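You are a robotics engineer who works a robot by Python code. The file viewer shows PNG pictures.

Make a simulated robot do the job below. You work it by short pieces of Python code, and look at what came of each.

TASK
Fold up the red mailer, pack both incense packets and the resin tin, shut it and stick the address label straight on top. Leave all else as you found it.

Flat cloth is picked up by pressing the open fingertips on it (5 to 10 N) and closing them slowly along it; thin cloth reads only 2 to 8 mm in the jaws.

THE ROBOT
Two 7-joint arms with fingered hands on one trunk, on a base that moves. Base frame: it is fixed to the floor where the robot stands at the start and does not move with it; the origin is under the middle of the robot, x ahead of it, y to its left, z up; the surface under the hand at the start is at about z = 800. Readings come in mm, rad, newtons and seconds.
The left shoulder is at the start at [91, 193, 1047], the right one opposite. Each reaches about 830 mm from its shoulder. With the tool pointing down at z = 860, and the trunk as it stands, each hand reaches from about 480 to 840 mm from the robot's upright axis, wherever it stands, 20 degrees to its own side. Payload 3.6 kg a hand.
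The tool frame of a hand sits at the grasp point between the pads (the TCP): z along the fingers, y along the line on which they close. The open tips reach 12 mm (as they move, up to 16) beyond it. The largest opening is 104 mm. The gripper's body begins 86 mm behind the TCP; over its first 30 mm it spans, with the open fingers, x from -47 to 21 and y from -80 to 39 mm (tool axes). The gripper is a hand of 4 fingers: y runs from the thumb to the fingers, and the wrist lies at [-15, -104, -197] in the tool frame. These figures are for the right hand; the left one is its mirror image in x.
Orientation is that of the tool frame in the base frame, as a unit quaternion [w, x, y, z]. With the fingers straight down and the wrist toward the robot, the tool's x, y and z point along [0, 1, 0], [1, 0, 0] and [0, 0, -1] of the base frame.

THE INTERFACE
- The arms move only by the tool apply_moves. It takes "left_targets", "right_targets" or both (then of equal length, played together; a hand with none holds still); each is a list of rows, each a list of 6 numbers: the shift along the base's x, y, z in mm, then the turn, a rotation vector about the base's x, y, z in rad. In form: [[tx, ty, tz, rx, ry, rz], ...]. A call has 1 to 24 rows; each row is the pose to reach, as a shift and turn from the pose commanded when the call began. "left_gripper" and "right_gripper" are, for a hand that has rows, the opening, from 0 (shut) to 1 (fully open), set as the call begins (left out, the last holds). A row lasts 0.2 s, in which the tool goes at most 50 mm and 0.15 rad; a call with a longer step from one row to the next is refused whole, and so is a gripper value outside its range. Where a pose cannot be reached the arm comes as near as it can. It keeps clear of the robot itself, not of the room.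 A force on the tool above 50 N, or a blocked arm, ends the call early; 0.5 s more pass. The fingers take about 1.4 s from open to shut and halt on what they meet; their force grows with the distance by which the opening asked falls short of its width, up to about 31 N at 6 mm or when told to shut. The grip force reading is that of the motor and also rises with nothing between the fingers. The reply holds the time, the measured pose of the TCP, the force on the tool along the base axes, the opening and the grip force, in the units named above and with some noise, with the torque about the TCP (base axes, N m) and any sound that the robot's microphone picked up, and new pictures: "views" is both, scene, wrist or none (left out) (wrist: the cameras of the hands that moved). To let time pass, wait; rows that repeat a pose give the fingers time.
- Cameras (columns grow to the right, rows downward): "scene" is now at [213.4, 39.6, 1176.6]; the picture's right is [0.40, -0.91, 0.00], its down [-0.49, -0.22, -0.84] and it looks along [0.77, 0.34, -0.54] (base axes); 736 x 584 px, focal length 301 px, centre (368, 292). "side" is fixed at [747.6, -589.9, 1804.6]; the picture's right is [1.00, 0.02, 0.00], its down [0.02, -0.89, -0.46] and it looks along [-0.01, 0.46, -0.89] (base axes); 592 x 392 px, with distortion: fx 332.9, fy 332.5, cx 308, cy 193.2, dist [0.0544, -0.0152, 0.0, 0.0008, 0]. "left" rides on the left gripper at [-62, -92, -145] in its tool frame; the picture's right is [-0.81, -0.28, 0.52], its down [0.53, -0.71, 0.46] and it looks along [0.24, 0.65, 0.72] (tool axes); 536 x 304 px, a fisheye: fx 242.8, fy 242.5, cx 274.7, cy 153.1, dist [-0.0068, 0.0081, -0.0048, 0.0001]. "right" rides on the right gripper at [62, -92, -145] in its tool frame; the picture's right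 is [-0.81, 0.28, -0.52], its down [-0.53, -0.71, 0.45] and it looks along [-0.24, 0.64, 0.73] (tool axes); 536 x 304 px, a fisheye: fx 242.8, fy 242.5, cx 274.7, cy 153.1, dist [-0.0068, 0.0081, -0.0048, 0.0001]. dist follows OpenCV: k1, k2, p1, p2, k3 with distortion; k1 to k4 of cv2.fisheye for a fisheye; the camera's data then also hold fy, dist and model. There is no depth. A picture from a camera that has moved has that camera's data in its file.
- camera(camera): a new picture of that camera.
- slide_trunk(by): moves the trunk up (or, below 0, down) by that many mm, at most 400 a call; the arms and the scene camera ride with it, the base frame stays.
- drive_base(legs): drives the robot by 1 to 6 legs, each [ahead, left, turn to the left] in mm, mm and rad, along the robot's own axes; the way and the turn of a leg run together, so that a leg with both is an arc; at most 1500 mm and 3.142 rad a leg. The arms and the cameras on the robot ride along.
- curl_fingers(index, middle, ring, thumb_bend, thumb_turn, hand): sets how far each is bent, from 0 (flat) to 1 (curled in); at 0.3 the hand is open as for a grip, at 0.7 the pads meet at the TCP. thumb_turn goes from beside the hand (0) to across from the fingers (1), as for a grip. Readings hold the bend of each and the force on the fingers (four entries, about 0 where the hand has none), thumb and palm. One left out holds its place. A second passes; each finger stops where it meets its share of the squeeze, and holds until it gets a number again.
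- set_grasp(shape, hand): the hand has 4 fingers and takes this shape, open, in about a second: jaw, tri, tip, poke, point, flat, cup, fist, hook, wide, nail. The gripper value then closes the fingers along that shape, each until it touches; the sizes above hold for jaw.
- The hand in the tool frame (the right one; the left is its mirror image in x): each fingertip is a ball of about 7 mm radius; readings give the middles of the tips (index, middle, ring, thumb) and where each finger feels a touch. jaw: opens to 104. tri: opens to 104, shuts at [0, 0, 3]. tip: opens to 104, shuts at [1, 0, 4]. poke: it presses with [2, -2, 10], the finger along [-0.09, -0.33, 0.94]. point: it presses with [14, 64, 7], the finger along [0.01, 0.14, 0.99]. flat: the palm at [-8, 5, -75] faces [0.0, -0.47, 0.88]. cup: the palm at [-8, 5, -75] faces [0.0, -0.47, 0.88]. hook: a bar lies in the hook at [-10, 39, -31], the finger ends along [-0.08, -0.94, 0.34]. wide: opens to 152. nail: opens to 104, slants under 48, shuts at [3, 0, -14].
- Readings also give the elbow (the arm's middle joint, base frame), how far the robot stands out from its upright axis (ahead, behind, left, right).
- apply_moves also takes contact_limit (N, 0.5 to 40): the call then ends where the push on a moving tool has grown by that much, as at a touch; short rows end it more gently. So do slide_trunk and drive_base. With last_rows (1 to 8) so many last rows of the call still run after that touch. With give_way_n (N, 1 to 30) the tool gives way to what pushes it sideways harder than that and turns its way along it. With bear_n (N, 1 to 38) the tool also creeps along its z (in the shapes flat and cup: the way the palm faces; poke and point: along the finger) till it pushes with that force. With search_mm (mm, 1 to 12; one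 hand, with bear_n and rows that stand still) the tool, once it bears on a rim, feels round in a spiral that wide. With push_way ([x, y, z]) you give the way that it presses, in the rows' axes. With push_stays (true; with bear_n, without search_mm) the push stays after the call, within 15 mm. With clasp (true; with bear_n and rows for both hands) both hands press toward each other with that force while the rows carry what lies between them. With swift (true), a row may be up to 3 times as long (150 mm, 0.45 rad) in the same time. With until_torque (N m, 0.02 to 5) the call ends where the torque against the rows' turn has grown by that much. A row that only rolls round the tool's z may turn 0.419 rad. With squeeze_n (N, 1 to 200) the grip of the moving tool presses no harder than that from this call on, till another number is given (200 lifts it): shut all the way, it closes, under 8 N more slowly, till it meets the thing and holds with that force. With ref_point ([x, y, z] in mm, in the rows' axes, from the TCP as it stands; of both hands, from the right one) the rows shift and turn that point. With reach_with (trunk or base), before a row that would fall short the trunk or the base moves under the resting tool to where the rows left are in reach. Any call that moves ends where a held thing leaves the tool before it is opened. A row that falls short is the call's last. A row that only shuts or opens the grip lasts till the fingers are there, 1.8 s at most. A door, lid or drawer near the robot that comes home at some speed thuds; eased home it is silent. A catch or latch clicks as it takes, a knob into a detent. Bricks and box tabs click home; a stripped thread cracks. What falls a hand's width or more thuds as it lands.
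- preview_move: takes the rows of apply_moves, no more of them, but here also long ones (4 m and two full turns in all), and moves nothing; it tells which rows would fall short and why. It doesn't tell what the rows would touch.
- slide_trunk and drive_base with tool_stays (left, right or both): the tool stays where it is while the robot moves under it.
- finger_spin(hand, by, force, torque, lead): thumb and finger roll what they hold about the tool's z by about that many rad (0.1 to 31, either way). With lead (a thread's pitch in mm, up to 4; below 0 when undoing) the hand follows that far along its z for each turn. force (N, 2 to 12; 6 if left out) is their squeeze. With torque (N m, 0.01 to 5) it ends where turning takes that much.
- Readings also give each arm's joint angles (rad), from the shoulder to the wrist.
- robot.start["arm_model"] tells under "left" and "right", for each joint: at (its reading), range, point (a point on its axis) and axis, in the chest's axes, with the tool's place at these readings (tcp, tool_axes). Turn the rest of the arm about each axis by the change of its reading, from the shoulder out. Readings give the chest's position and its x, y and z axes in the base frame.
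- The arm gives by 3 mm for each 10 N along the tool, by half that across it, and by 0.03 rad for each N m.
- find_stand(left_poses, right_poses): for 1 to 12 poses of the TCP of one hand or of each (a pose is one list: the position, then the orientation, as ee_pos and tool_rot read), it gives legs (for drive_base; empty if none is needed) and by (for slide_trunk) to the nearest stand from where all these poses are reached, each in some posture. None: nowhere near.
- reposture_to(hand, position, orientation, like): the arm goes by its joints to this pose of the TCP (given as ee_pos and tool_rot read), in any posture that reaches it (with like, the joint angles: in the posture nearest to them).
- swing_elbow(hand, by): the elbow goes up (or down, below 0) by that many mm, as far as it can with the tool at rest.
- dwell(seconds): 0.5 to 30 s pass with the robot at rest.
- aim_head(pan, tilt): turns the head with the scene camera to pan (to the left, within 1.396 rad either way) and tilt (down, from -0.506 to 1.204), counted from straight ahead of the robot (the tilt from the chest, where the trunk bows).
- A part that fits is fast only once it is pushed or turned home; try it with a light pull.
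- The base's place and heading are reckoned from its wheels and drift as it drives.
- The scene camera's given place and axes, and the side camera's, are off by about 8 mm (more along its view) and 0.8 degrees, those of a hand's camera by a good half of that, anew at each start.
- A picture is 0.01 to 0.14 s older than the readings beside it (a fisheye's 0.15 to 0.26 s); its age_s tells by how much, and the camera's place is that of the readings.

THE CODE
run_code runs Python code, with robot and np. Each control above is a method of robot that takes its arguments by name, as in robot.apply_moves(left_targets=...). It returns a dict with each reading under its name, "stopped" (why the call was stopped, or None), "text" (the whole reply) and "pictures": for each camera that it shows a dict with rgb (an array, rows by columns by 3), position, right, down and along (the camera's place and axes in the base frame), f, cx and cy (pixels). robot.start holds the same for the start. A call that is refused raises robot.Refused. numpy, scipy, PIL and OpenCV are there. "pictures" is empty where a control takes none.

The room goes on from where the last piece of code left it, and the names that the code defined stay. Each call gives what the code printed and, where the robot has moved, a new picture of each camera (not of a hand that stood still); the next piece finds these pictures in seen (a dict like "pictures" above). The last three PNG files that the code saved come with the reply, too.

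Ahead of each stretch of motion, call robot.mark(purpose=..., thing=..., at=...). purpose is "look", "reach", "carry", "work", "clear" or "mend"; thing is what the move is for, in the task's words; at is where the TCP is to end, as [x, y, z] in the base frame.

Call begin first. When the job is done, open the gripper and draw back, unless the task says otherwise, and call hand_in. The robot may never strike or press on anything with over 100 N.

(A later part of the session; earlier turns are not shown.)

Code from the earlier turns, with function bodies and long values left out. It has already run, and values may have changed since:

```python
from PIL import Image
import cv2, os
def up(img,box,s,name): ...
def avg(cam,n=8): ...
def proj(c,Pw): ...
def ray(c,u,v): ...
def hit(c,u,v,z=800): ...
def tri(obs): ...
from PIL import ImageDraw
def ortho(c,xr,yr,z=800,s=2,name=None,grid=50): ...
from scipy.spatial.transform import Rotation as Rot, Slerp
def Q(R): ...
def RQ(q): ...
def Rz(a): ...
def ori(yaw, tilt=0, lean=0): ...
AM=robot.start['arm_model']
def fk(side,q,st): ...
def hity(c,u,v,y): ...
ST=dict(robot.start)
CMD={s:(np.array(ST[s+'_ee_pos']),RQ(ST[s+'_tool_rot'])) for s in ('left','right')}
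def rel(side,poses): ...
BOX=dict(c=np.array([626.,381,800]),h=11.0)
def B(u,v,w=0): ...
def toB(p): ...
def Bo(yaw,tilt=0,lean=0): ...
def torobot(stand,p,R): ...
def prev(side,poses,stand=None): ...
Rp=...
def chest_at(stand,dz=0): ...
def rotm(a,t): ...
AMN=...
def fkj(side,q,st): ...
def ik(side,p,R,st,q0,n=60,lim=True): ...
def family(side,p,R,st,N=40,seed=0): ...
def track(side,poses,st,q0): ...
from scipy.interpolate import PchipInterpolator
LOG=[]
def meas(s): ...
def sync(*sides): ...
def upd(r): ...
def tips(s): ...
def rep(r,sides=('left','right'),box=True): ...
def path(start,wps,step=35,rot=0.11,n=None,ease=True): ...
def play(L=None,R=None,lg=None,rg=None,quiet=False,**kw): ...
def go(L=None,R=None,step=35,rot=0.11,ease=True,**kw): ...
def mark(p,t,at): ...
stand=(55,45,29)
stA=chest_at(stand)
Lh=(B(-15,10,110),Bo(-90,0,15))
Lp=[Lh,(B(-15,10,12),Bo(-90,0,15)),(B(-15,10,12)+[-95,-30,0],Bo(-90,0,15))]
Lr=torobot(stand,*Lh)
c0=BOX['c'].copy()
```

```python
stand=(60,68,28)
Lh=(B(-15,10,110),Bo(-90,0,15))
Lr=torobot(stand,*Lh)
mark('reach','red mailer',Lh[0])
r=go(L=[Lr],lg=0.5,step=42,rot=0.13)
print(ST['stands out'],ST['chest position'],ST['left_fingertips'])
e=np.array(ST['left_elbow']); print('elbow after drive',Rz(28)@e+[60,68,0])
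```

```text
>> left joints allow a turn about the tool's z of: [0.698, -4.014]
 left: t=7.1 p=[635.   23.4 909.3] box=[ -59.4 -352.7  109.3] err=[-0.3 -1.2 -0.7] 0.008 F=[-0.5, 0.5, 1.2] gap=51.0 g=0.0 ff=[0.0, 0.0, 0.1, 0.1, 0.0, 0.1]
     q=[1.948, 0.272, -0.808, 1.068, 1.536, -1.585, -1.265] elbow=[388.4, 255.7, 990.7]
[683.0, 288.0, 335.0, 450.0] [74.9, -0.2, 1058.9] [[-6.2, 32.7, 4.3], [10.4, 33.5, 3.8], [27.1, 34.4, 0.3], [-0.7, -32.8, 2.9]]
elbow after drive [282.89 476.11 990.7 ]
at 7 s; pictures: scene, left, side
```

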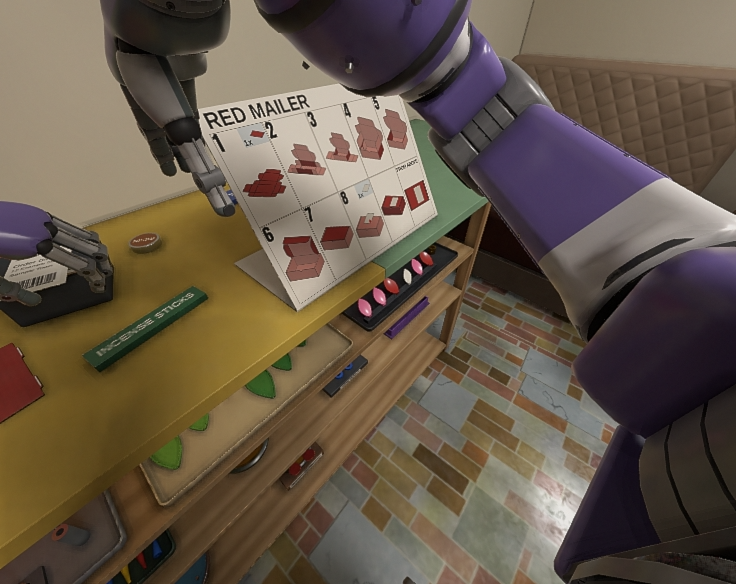

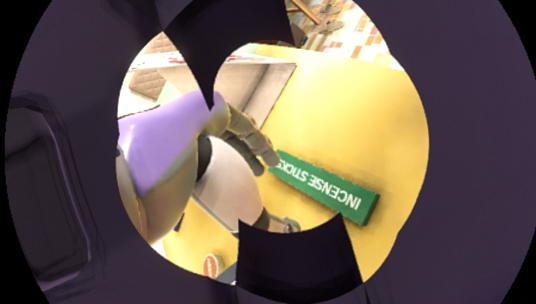

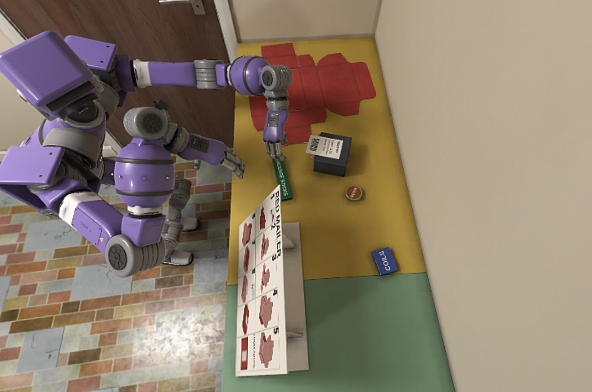

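```python
def drive_to(x,y,h,**kw):
    x0,y0,h0=ST['robot x, y, heading']; th=np.radians(h)-h0
    d=Rz(-np.degrees(h0+th/2))@np.array([x-x0,y-y0,0]); d/=np.sinc(th/2/np.pi)
    r=upd(robot.drive_base(legs=[[float(d[0]),float(d[1]),float(th)]],**kw)); sync(); rep(r); print(ST['robot x, y, heading'],ST['stands out']); return r
mark('reach','red mailer',Lh[0])
r=drive_to(60,68,28)
r=upd(robot.aim_head(pan=0.03,tilt=0.75))
S3=avg('scene',4)
ortho(S3,(400,1050),(0,700),name='a.png');
```

```text
left: t=9.1 p=[610.9 383.8 908.7] box=[-14.3   5.6 108.7] err=[0. 0. 0.] 0.000 F=[0.4, 0.5, -0.1] gap=51.0 g=0.0 ff=[0.0, 0.0, 0.0, 0.0, 0.1, 0.0]
     q=[1.946, 0.276, -0.808, 1.073, 1.534, -1.583, -1.262] elbow=[286.2, 480.0, 993.0]
 right: t=9.1 p=[ 553.8  181.1 1043.1] box=[-109.  -182.5  243.1] err=[0. 0. 0.] 0.000 F=[-0.3, 0.6, -0.3] gap=103.4 g=0.1 ff=[0.1, 0.0, 0.0, 0.1, 0.1, 0.1]
     q=[2.201, 0.693, -0.869, 2.079, -1.894, 2.007, -2.002] elbow=[534.4, -104.1, 1065.5]
[56.1, 67.7, 0.483] [683.0, 288.0, 335.0, 450.0]
at 11 s; pictures: scene, right, left, side, a.png
```

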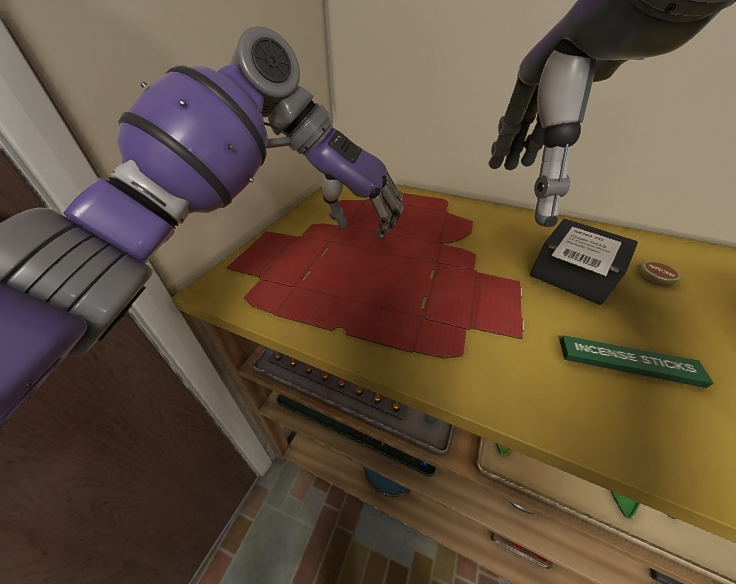

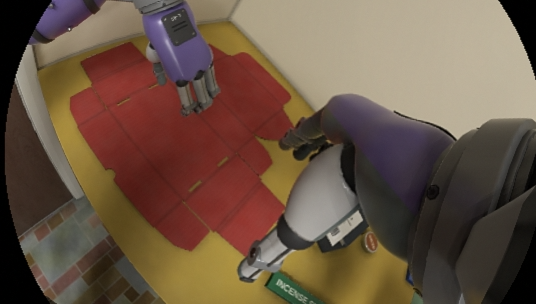

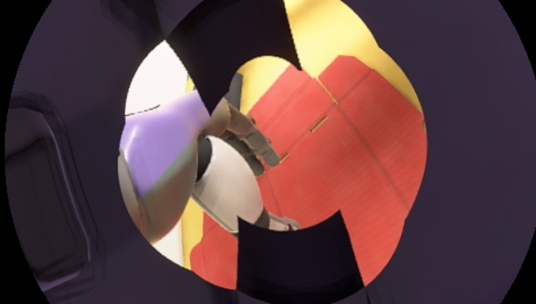

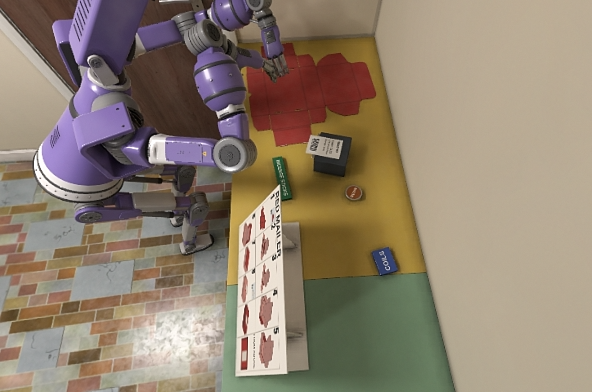

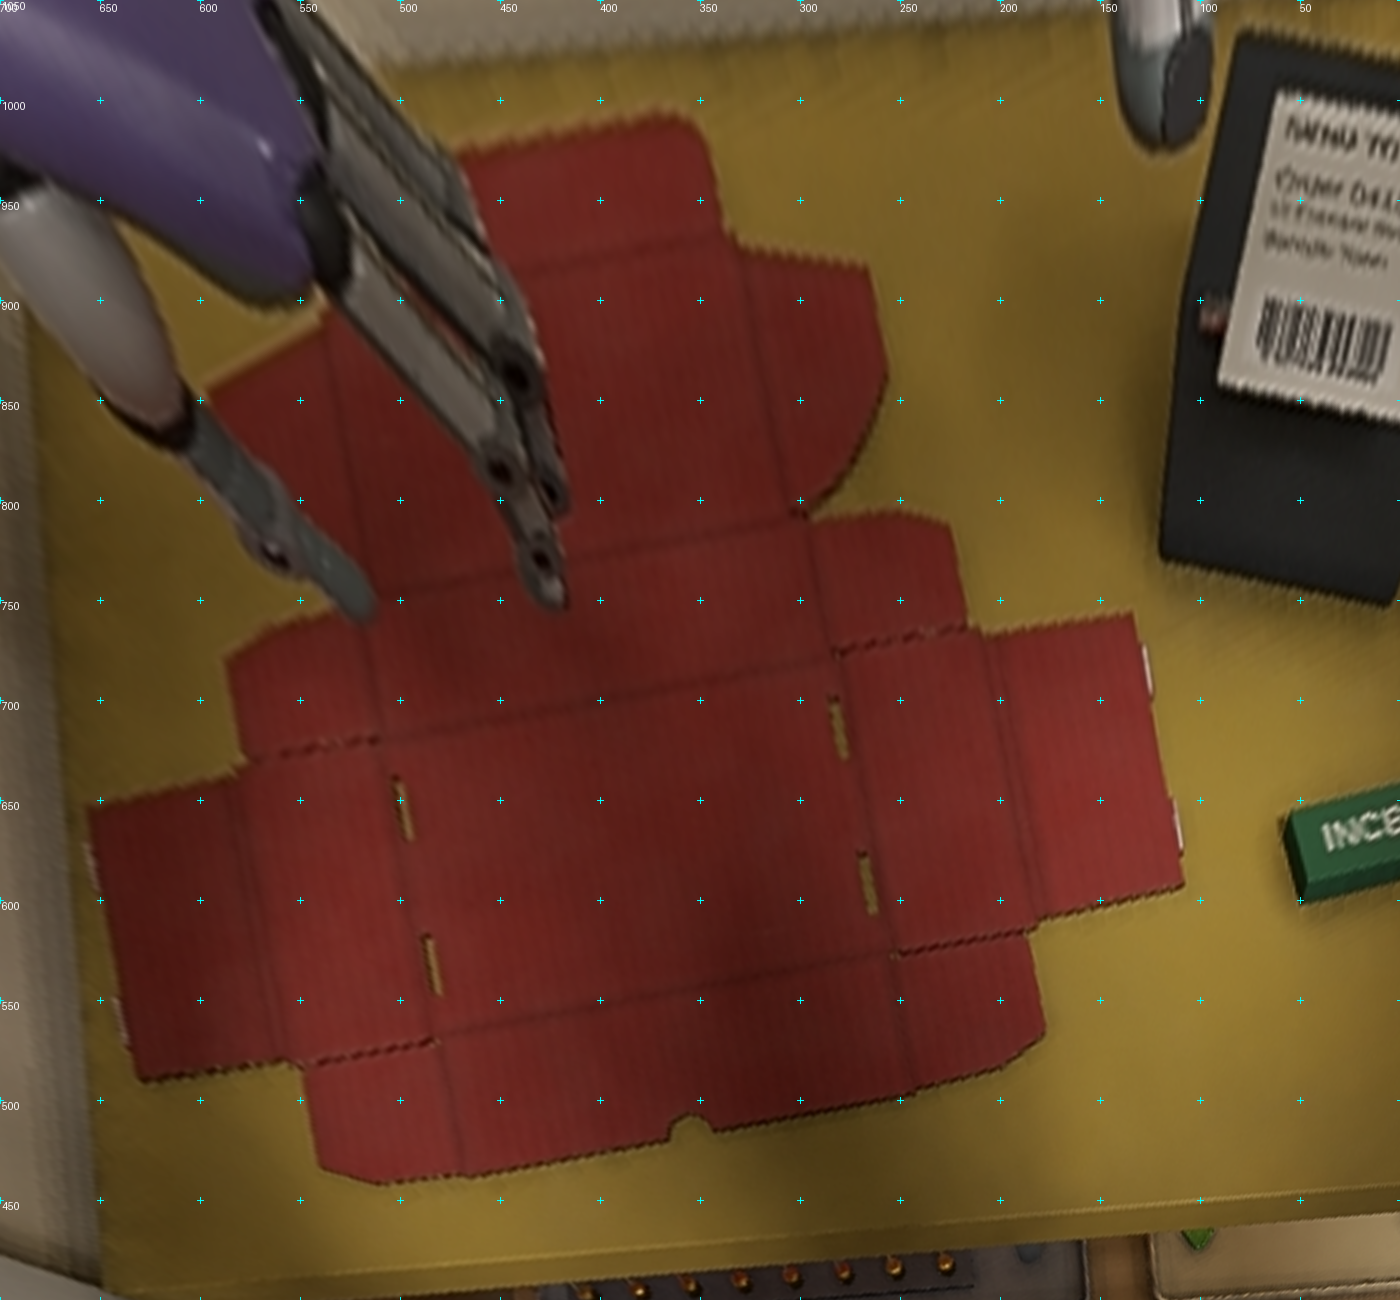

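```python
BOX['c']=np.array([626.4,381.4,800]);BOX['h']=10.85
def orthoB(c,ur,vr,w=0,s=2.5,name=None,grid=50):
    us=np.arange(ur[1],ur[0],-1/s); vs=np.arange(vr[1],vr[0],-1/s)
    U,V=np.meshgrid(us,vs,indexing='ij')
    Pw=np.stack([U,V,np.full_like(U,w)],-1)@Rz(BOX['h']).T+BOX['c']
    uv=proj(c,Pw).astype(np.float32)
    im=cv2.remap(c['rgb'],uv[...,0],uv[...,1],cv2.INTER_CUBIC)
    im=np.clip(255*(im/255.)**0.7,0,255).astype(np.uint8)
    I=Image.fromarray(im); D=ImageDraw.Draw(I)
    for x in range(int(np.ceil(ur[0]/grid))*grid,int(ur[1])+1,grid):
        for y in range(int(np.ceil(vr[0]/grid))*grid,int(vr[1])+1,grid):
            u=(vr[1]-y)*s;v=(ur[1]-x)*s
            D.line([u-3,v,u+3,v],fill=(0,255,255));D.line([u,v-3,u,v+3],fill=(0,255,255))
        D.text((2,(ur[1]-x)*s),str(x),fill=(255,255,255))
    for y in range(int(np.ceil(vr[0]/grid))*grid,int(vr[1])+1,grid):
        D.text(((vr[1]-y)*s,2),str(y),fill=(255,255,255))
    if name: I.save(name)
    return I
def view(c,box,s,name=None,pts=(),lines=(),gam=0.75,balls=()):
    im=np.clip(255*(c['rgb']/255.)**gam,0,255).astype(np.uint8)
    I=Image.fromarray(im).crop(box); I=I.resize((int(I.width*s),int(I.height*s)),Image.BICUBIC); D=ImageDraw.Draw(I)
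    f=lambda p:(proj(c,p)+0.5-np.array(box[:2]))*s
    for p in pts:
        u,v=f(p); D.ellipse([u-2,v-2,u+2,v+2],fill=(0,255,0))
    for p in balls:
        u,v=f(p); rr=7*c['f']/np.linalg.norm(p-c['position'])*s; D.ellipse([u-rr,v-rr,u+rr,v+rr],outline=(0,255,0))
    for ln in lines:
        ln=np.array(ln,float); pp=np.vstack([np.linspace(ln[i],ln[i+1],8) for i in range(len(ln)-1)])
        D.line([tuple(x) for x in f(pp)],fill=(0,255,255),width=1)
    if name: I.save(name)
    return I
orthoB(S3,(-200,400),(-300,300),s=2.4,name='a.png')
allt=np.vstack([tips('left'),tips('right')])
view(S3,(300,100,600,260),5,'b.png',balls=allt)
RC2=avg('right',4)
view(RC2,(120,60,360,300),5,'c.png',balls=allt);
```

```text
at 11 s; pictures: a.png, b.png, c.png
```

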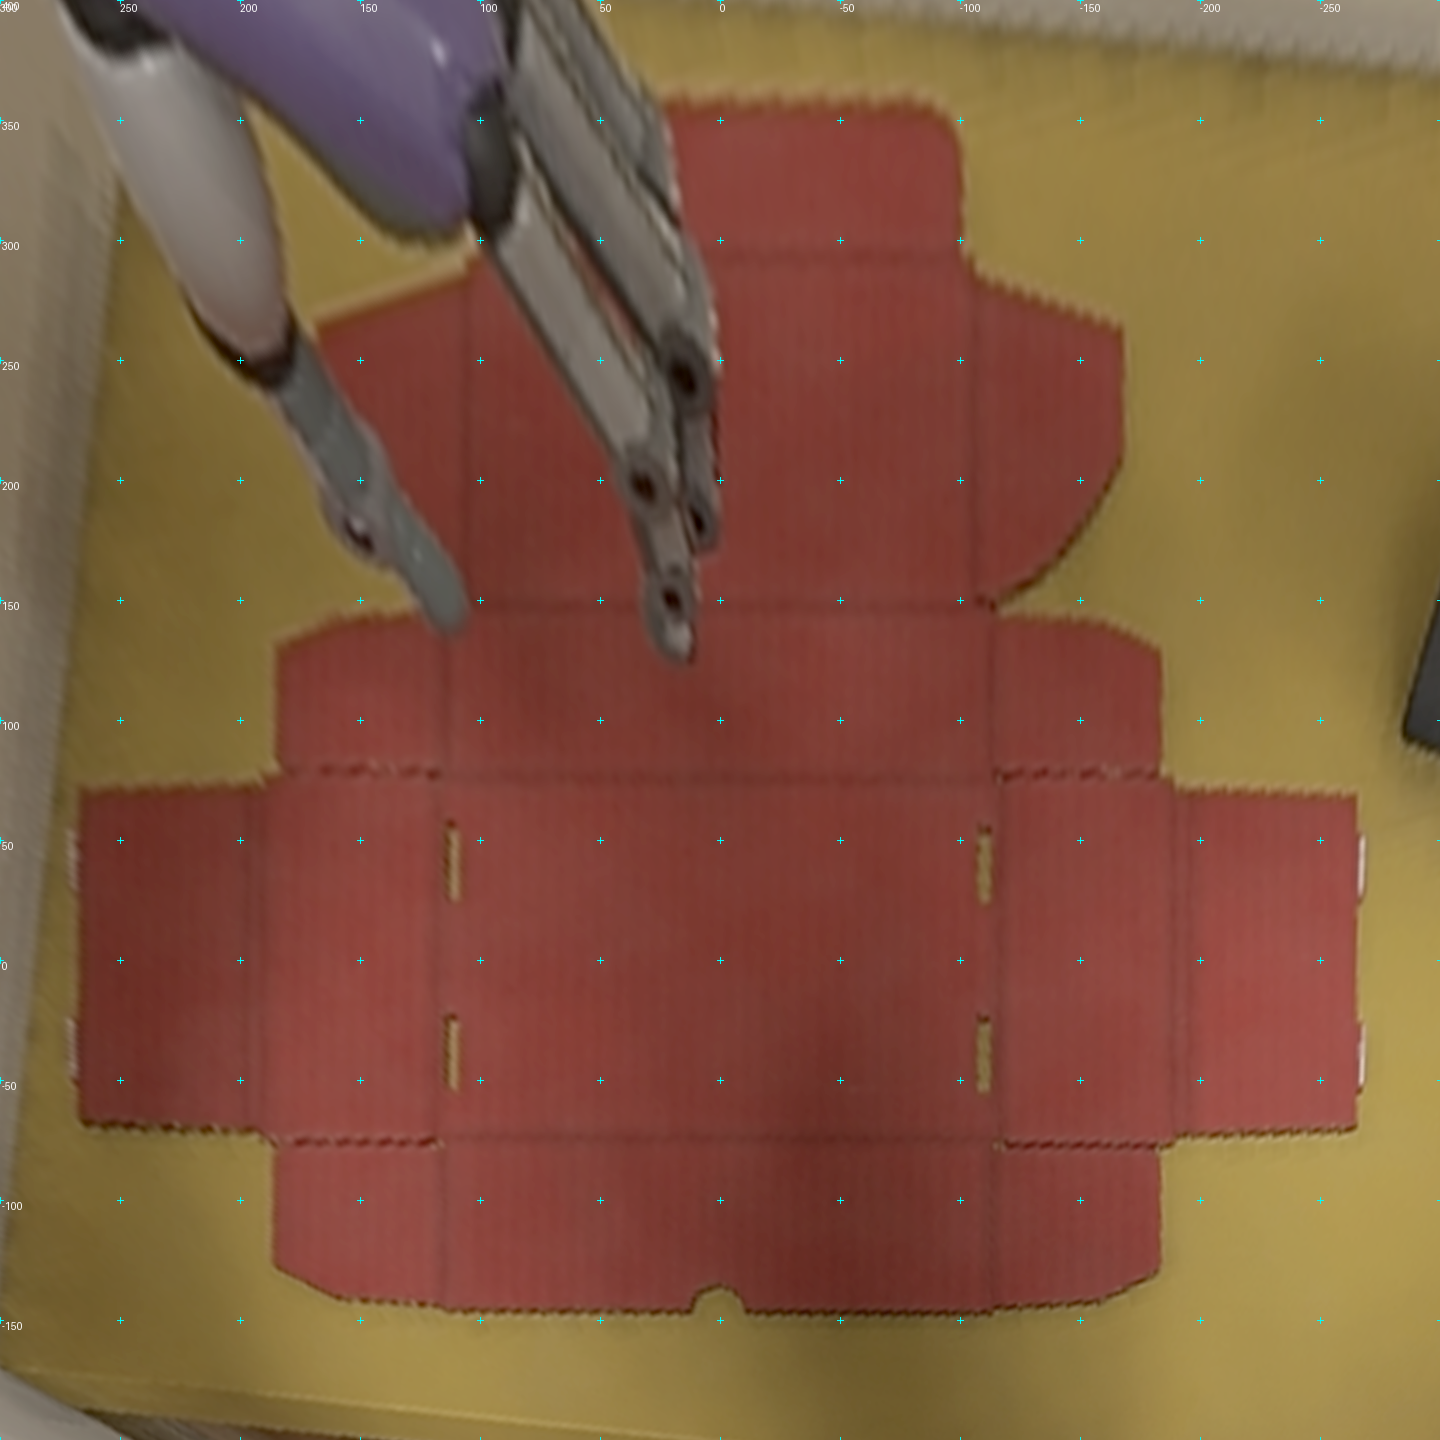

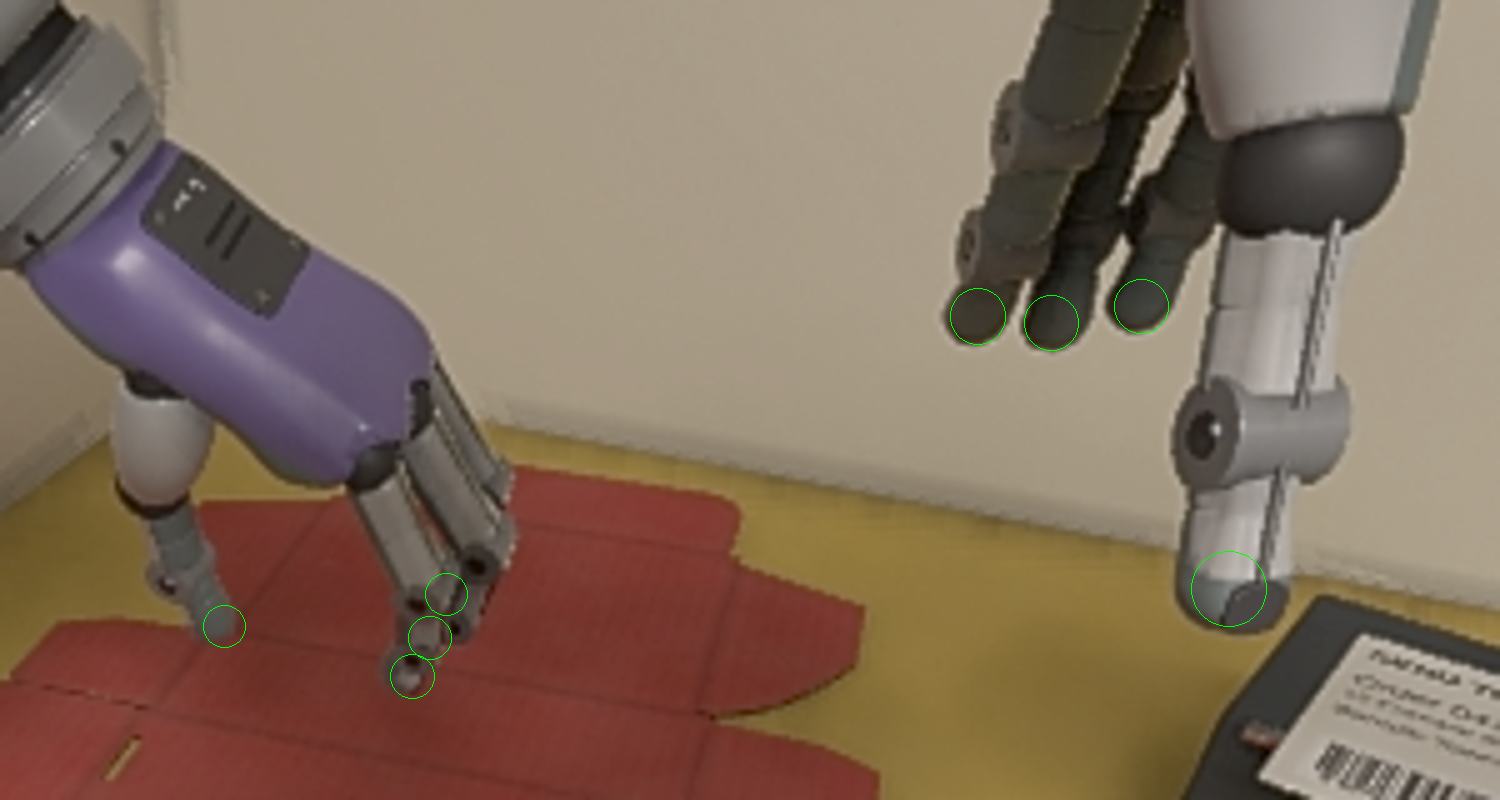

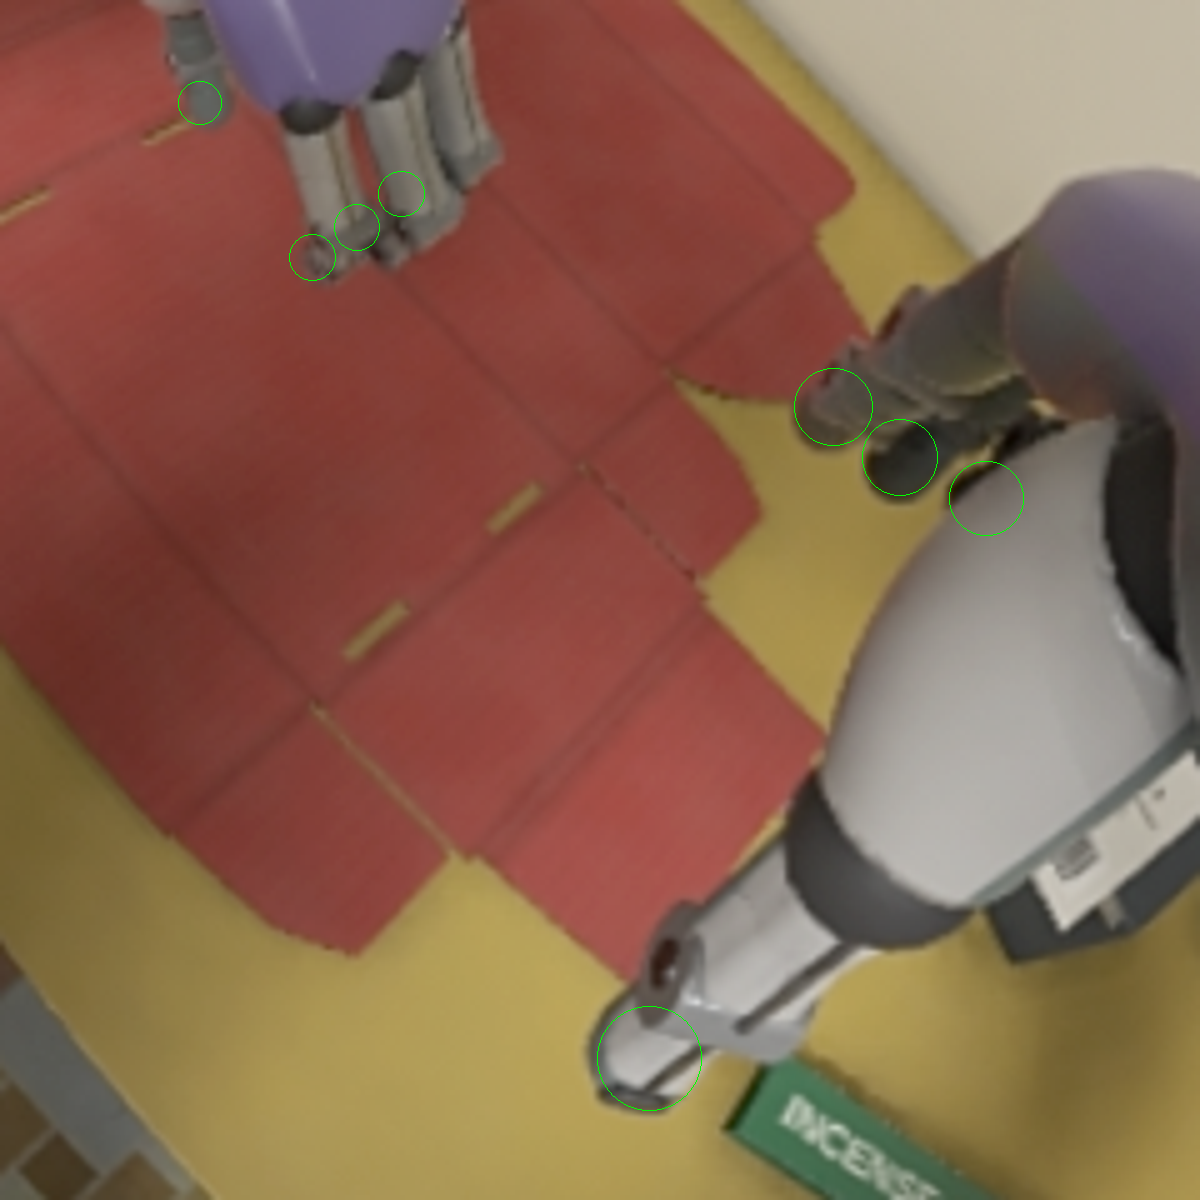

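```python
BOX['c']=BOX['c']+Rz(BOX['h'])@np.array([1,0.5,0])
def segd(a,b,pts):
    d=b-a; t=np.clip((pts-a)@d/(d@d),0,1); return np.linalg.norm(pts-(a+t[:,None]*d),axis=1).min()
card=np.array([[518+(137*t)+0.085*s,-210+14*t-s,800+270*t] for t in np.linspace(0,1,20) for s in np.linspace(0,410,28)])
handle=np.array([[x,590+ (x-300)*0.083,z] for x in np.linspace(170,320,16) for z in (1015,1045)]+[[300,y,1030] for y in (600,620,640)])
blk=np.array([np.array([752,2,0])+Rz(-11)@np.array([a,b,0])+[0,0,z] for a in np.linspace(-35,108,10) for b in np.linspace(0,118,10) for z in (873,)])
def clear(side,pts,p,R):
    sg=1 if side=='left' else -1
    caps=[(pts[2],pts[3],55),(pts[3],pts[3]+1e-3,75),(pts[3],pts[4],55),(pts[4]+(pts[5]-pts[4])*0.45,pts[4]+(pts[5]-pts[4])*0.46,78),(pts[5],pts[6],52),(pts[6],p+R@[13*sg,0,-85],38),(p+R@[0,-55,-100],p+R@[0,-55,-55],22)]
    out={}
    for nm,O in(('card',card),('handle',handle),('block',blk)):
        out[nm]=round(min(segd(a,b,O)-r for a,b,r in caps))
    out['wall']=round(min(min(640+(x[0]-400)*0.083-x[1]-r for x in(a,b)) for a,b,r in caps))
    out['table']=round(min([x[2]-r-800 for a,b,r in caps for x in (a,b) if x[0]+r>450-0.083*x[1]] or [999]))
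    return out
def sim(side,wps,q0=None,every=4,start=None):
    pp=path(start or CMD[side],wps); T=track(side,pp,ST,ST[side+'_joint angles'] if q0 is None else q0)
    for i,((q,pts,ok),(p,R)) in enumerate(zip(T,pp)):
        if i%every==0 or i==len(T)-1 or not ok: print(i,ok,q,'el',pts[3].round(0),clear(side,pts,p,R))
    return T[-1][0]
Rhold=Bo(-90,0,12)
tp=np.array(ST['left_fingertips'])@Rhold.T; print(tp)
sim('left',[(B(-15,10,12),Rhold),(B(-15,10,12)+[-95,-18,0],Rhold)],every=2)
```

```text
[[  1.08 -33.09  -5.5 ]
 [ 17.07 -30.84  -1.55]
 [ 32.57 -28.78   5.34]
 [ -6.25  32.2   -2.98]]
0 True [ 1.9   0.27 -0.82  1.06  1.52 -1.55 -1.3 ] el [284. 477. 978.] {'card': 548, 'handle': 42, 'block': 270, 'wall': 77, 'table': 110}
2 True [ 1.82  0.26 -0.85  1.    1.5  -1.49 -1.37] el [281. 471. 952.] {'card': 554, 'handle': 58, 'block': 260, 'wall': 78, 'table': 48}
4 True [ 1.74  0.36 -0.84  1.23  1.5  -1.5  -1.26] el [254. 490. 933.] {'card': 549, 'handle': 52, 'block': 270, 'wall': 63, 'table': 44}
6 True [ 1.61  0.53 -0.81  1.59  1.52 -1.49 -1.1 ] el [202. 518. 910.] {'card': 540, 'handle': 43, 'block': 299, 'wall': 30, 'table': 44}
at 11 s; pictures: none, as the robot has not moved
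```

```python
Rhold=Bo(-90,2,12)
mark('reach','red mailer base',B(-15,10,13))
r=go(L=[(B(-15,10,26),Rhold)],step=30)
r=play(L=path(CMD['left'],[(B(-15,10,2),Rhold)],step=4,ease=False),contact_limit=3)
print(tips('left'),ST['chest position'])
```

```text
>> left joints allow a turn about the tool's z of: [0.524, -2.793]
 left: t=11.9 p=[608.7 390.5 826. ] box=[-16.7  11.8  26. ] err=[-2.   1.4  0. ] 0.005 F=[0.0, -0.5, -1.3] gap=51.0 g=0.1 ff=[0.0, 0.0, 0.0, 0.0, 0.0, 0.0]
     q=[1.815, 0.267, -0.812, 1.0, 1.513, -1.517, -1.368] elbow=[280.2, 472.5, 952.5]
  >> left joints allow a turn about the tool's z of: [0.524, -3.316]
  >> stopped in row 5 (left hand): the force on the tool changed by as much as was asked; the commanded pose now lies on the row's line, as far along as the tool got
  STOPPED stopped in row 5 (left hand): the force on the tool changed by as much as was asked; the commanded pose now lies on the row's line, as far along as the tool got
 left: t=13.4 p=[609.9 390.6 816.5] box=[-15.5  11.6  16.5] err=[0. 0. 0.] 0.000 F=[-0.1, -0.5, 0.8] gap=51.3 g=0.1 ff=[0.0, 0.1, 0.0, 0.0, 0.3, 0.0]
     q=[1.803, 0.264, -0.812, 0.986, 1.504, -1.504, -1.388] elbow=[279.8, 468.8, 949.0]
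[[611.13 357.35 812.12]
 [627.06 359.77 816.19]
 [642.46 362.1  823.22]
 [603.95 424.17 812.76]] [124.3, 103.4, 1058.2]
at 13 s; pictures: scene, left, side
```

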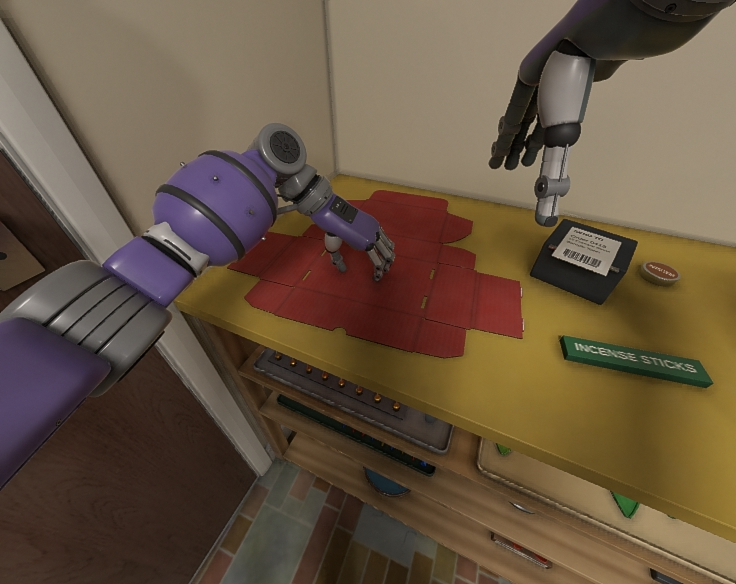

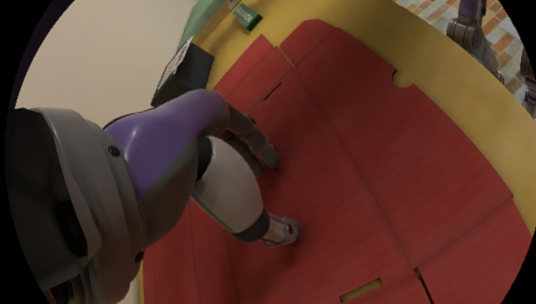

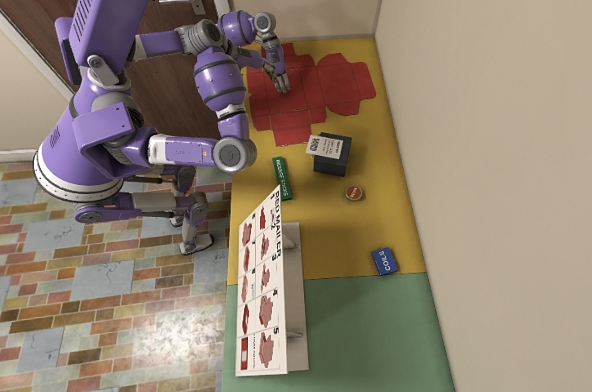

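```python
print(tri([(seen['scene'],46,271),(seen['side'],205,14.5)]),tri([(seen['scene'],10,290),(seen['side'],195,14.5)]))
print(hit(S3,172,297,803),hit(S3,338,174,803),hit(S3,736,547,803))
view(seen['scene'],(0,150,300,400),4,'a.png',gam=0.6);
```

```text
(array([305.53, 675.18, 917.83]), [0.5, 0.5]) (array([266.68, 671.17, 918.46]), [1.5, 1.5])
[405.07 643.61 803.  ] [988.32 691.34 803.  ] [ 447.73 -100.51  803.  ]
at 13 s; pictures: a.png
```

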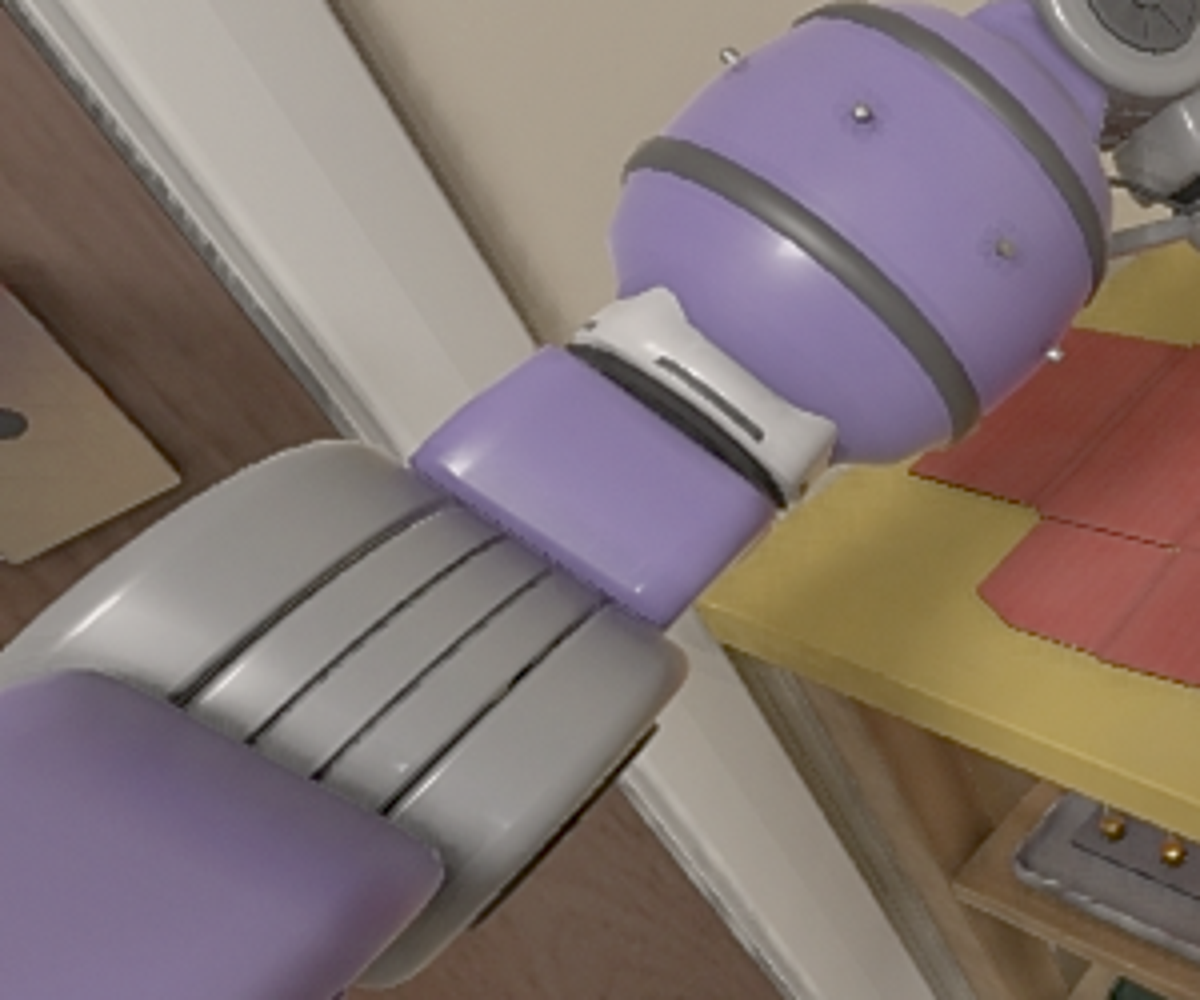

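```python
handle[:,1]+=15
p0,Rl=CMD['left']; tgt=p0+np.array([-95,-18,0])
mark('carry','red mailer',tgt)
rows=[(p0,Rl)]*3+path((p0,Rl),[(tgt,Rl)],step=14)
r=play(L=rows,bear_n=7,push_way=[0,0,-1],push_stays=True)
print(tips('left'))
c=robot.camera(camera='scene')['pictures']['scene']
BOX['c']=BOX['c']+[-95,-18,3]
orthoB(c,(-200,400),(-300,300),s=2,name='a.png');
```

```text
>> left joints allow a turn about the tool's z of: [2.269, -2.967]
 left: t=16.1 p=[514.4 372.  815.9] box=[-112.8   11.4   15.9] err=[0. 0. 0.] 0.000 F=[3.0, 0.1, 7.1] gap=52.6 g=0.1 ff=[0.0, 0.1, 0.0, 0.0, 7.7, 0.1]
     q=[1.581, 0.517, -0.752, 1.592, 1.52, -1.506, -1.11] elbow=[202.5, 516.2, 904.1]
     left_still pressing with 7
     left_touch [None, None, None, [-2.2, -39.5, 12.2]]
[[515.52 338.78 811.3 ]
 [531.46 341.12 815.41]
 [546.86 343.35 822.48]
 [509.39 406.39 812.67]]
at 16 s; pictures: scene, left, side, a.png
```

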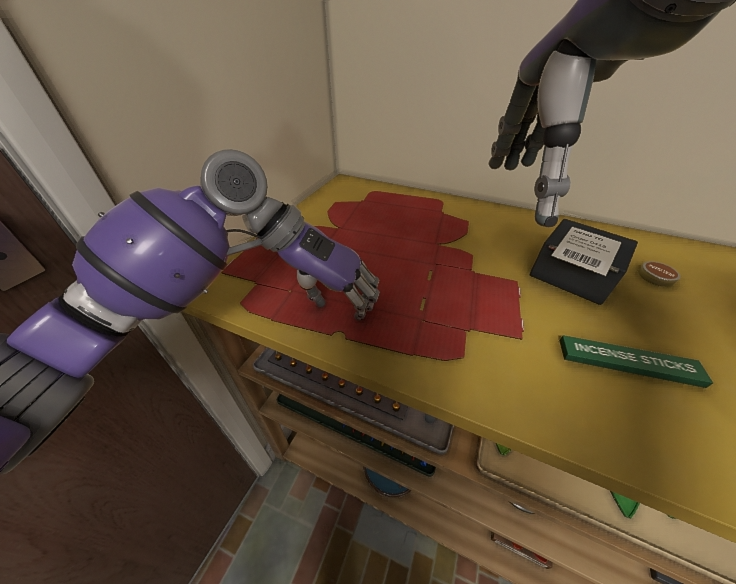

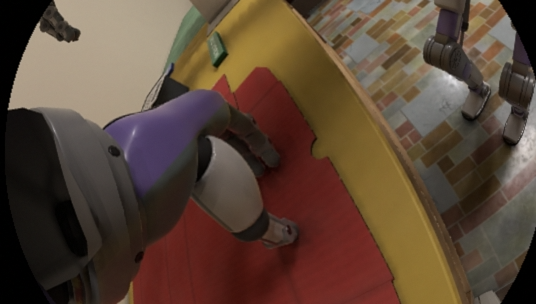

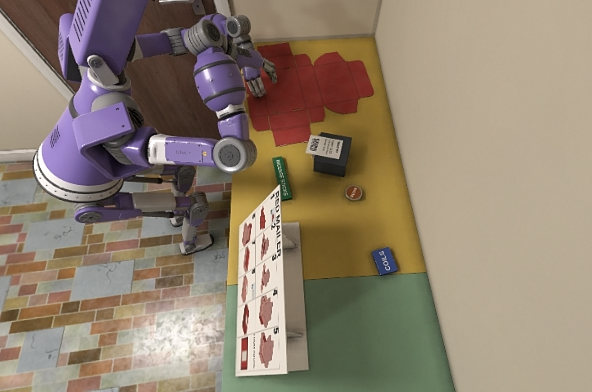

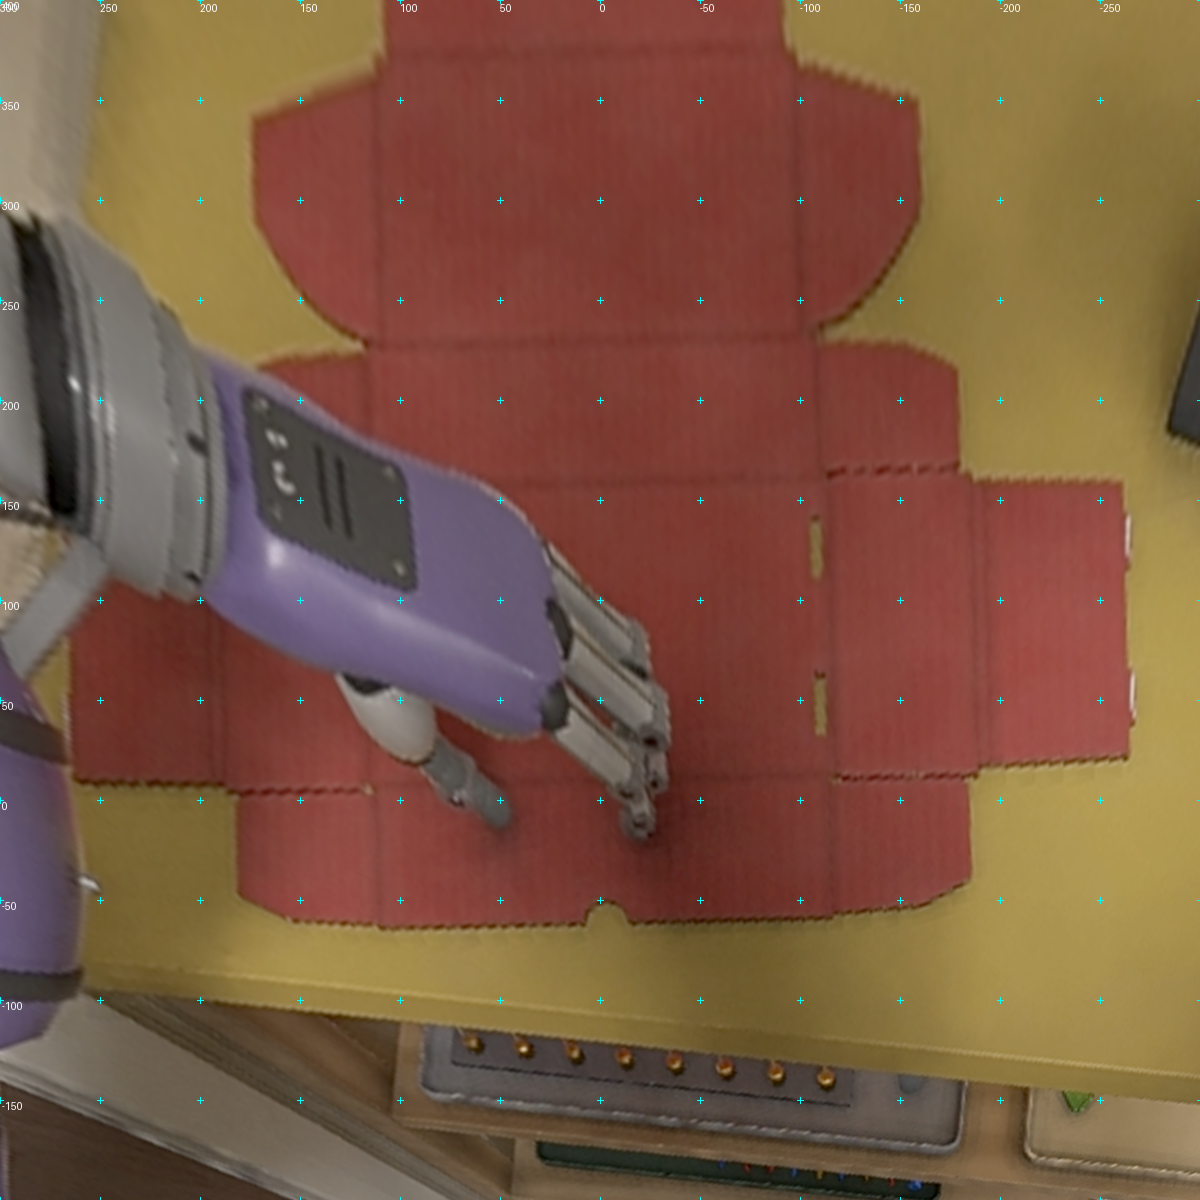

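```python
LC2=avg('left',6)
p,R=meas('left'); tc=p+R@np.array(ST['left_touch'][3]); print(tc, ST['left_fingertips'],ST['left_bend'])
view(LC2,(210,110,320,260),8,'a.png',balls=tips('left'),pts=[tc],gam=0.5)
S4=avg('scene',6)
view(S4,(285,255,395,330),12,'b.png',balls=tips('left'),pts=[tc],gam=0.5)
view(S4,(470,110,590,235),9,'c.png',balls=tips('right'),gam=0.5);
```

```text
[507.57 410.53 802.38] [[-6.2, 32.7, 4.3], [10.4, 33.5, 3.8], [27.1, 34.4, 0.3], [1.0, -34.8, 2.5]] [0.5, 0.5, 0.5, 0.51, 1.0]
at 16 s; pictures: a.png, b.png, c.png
```

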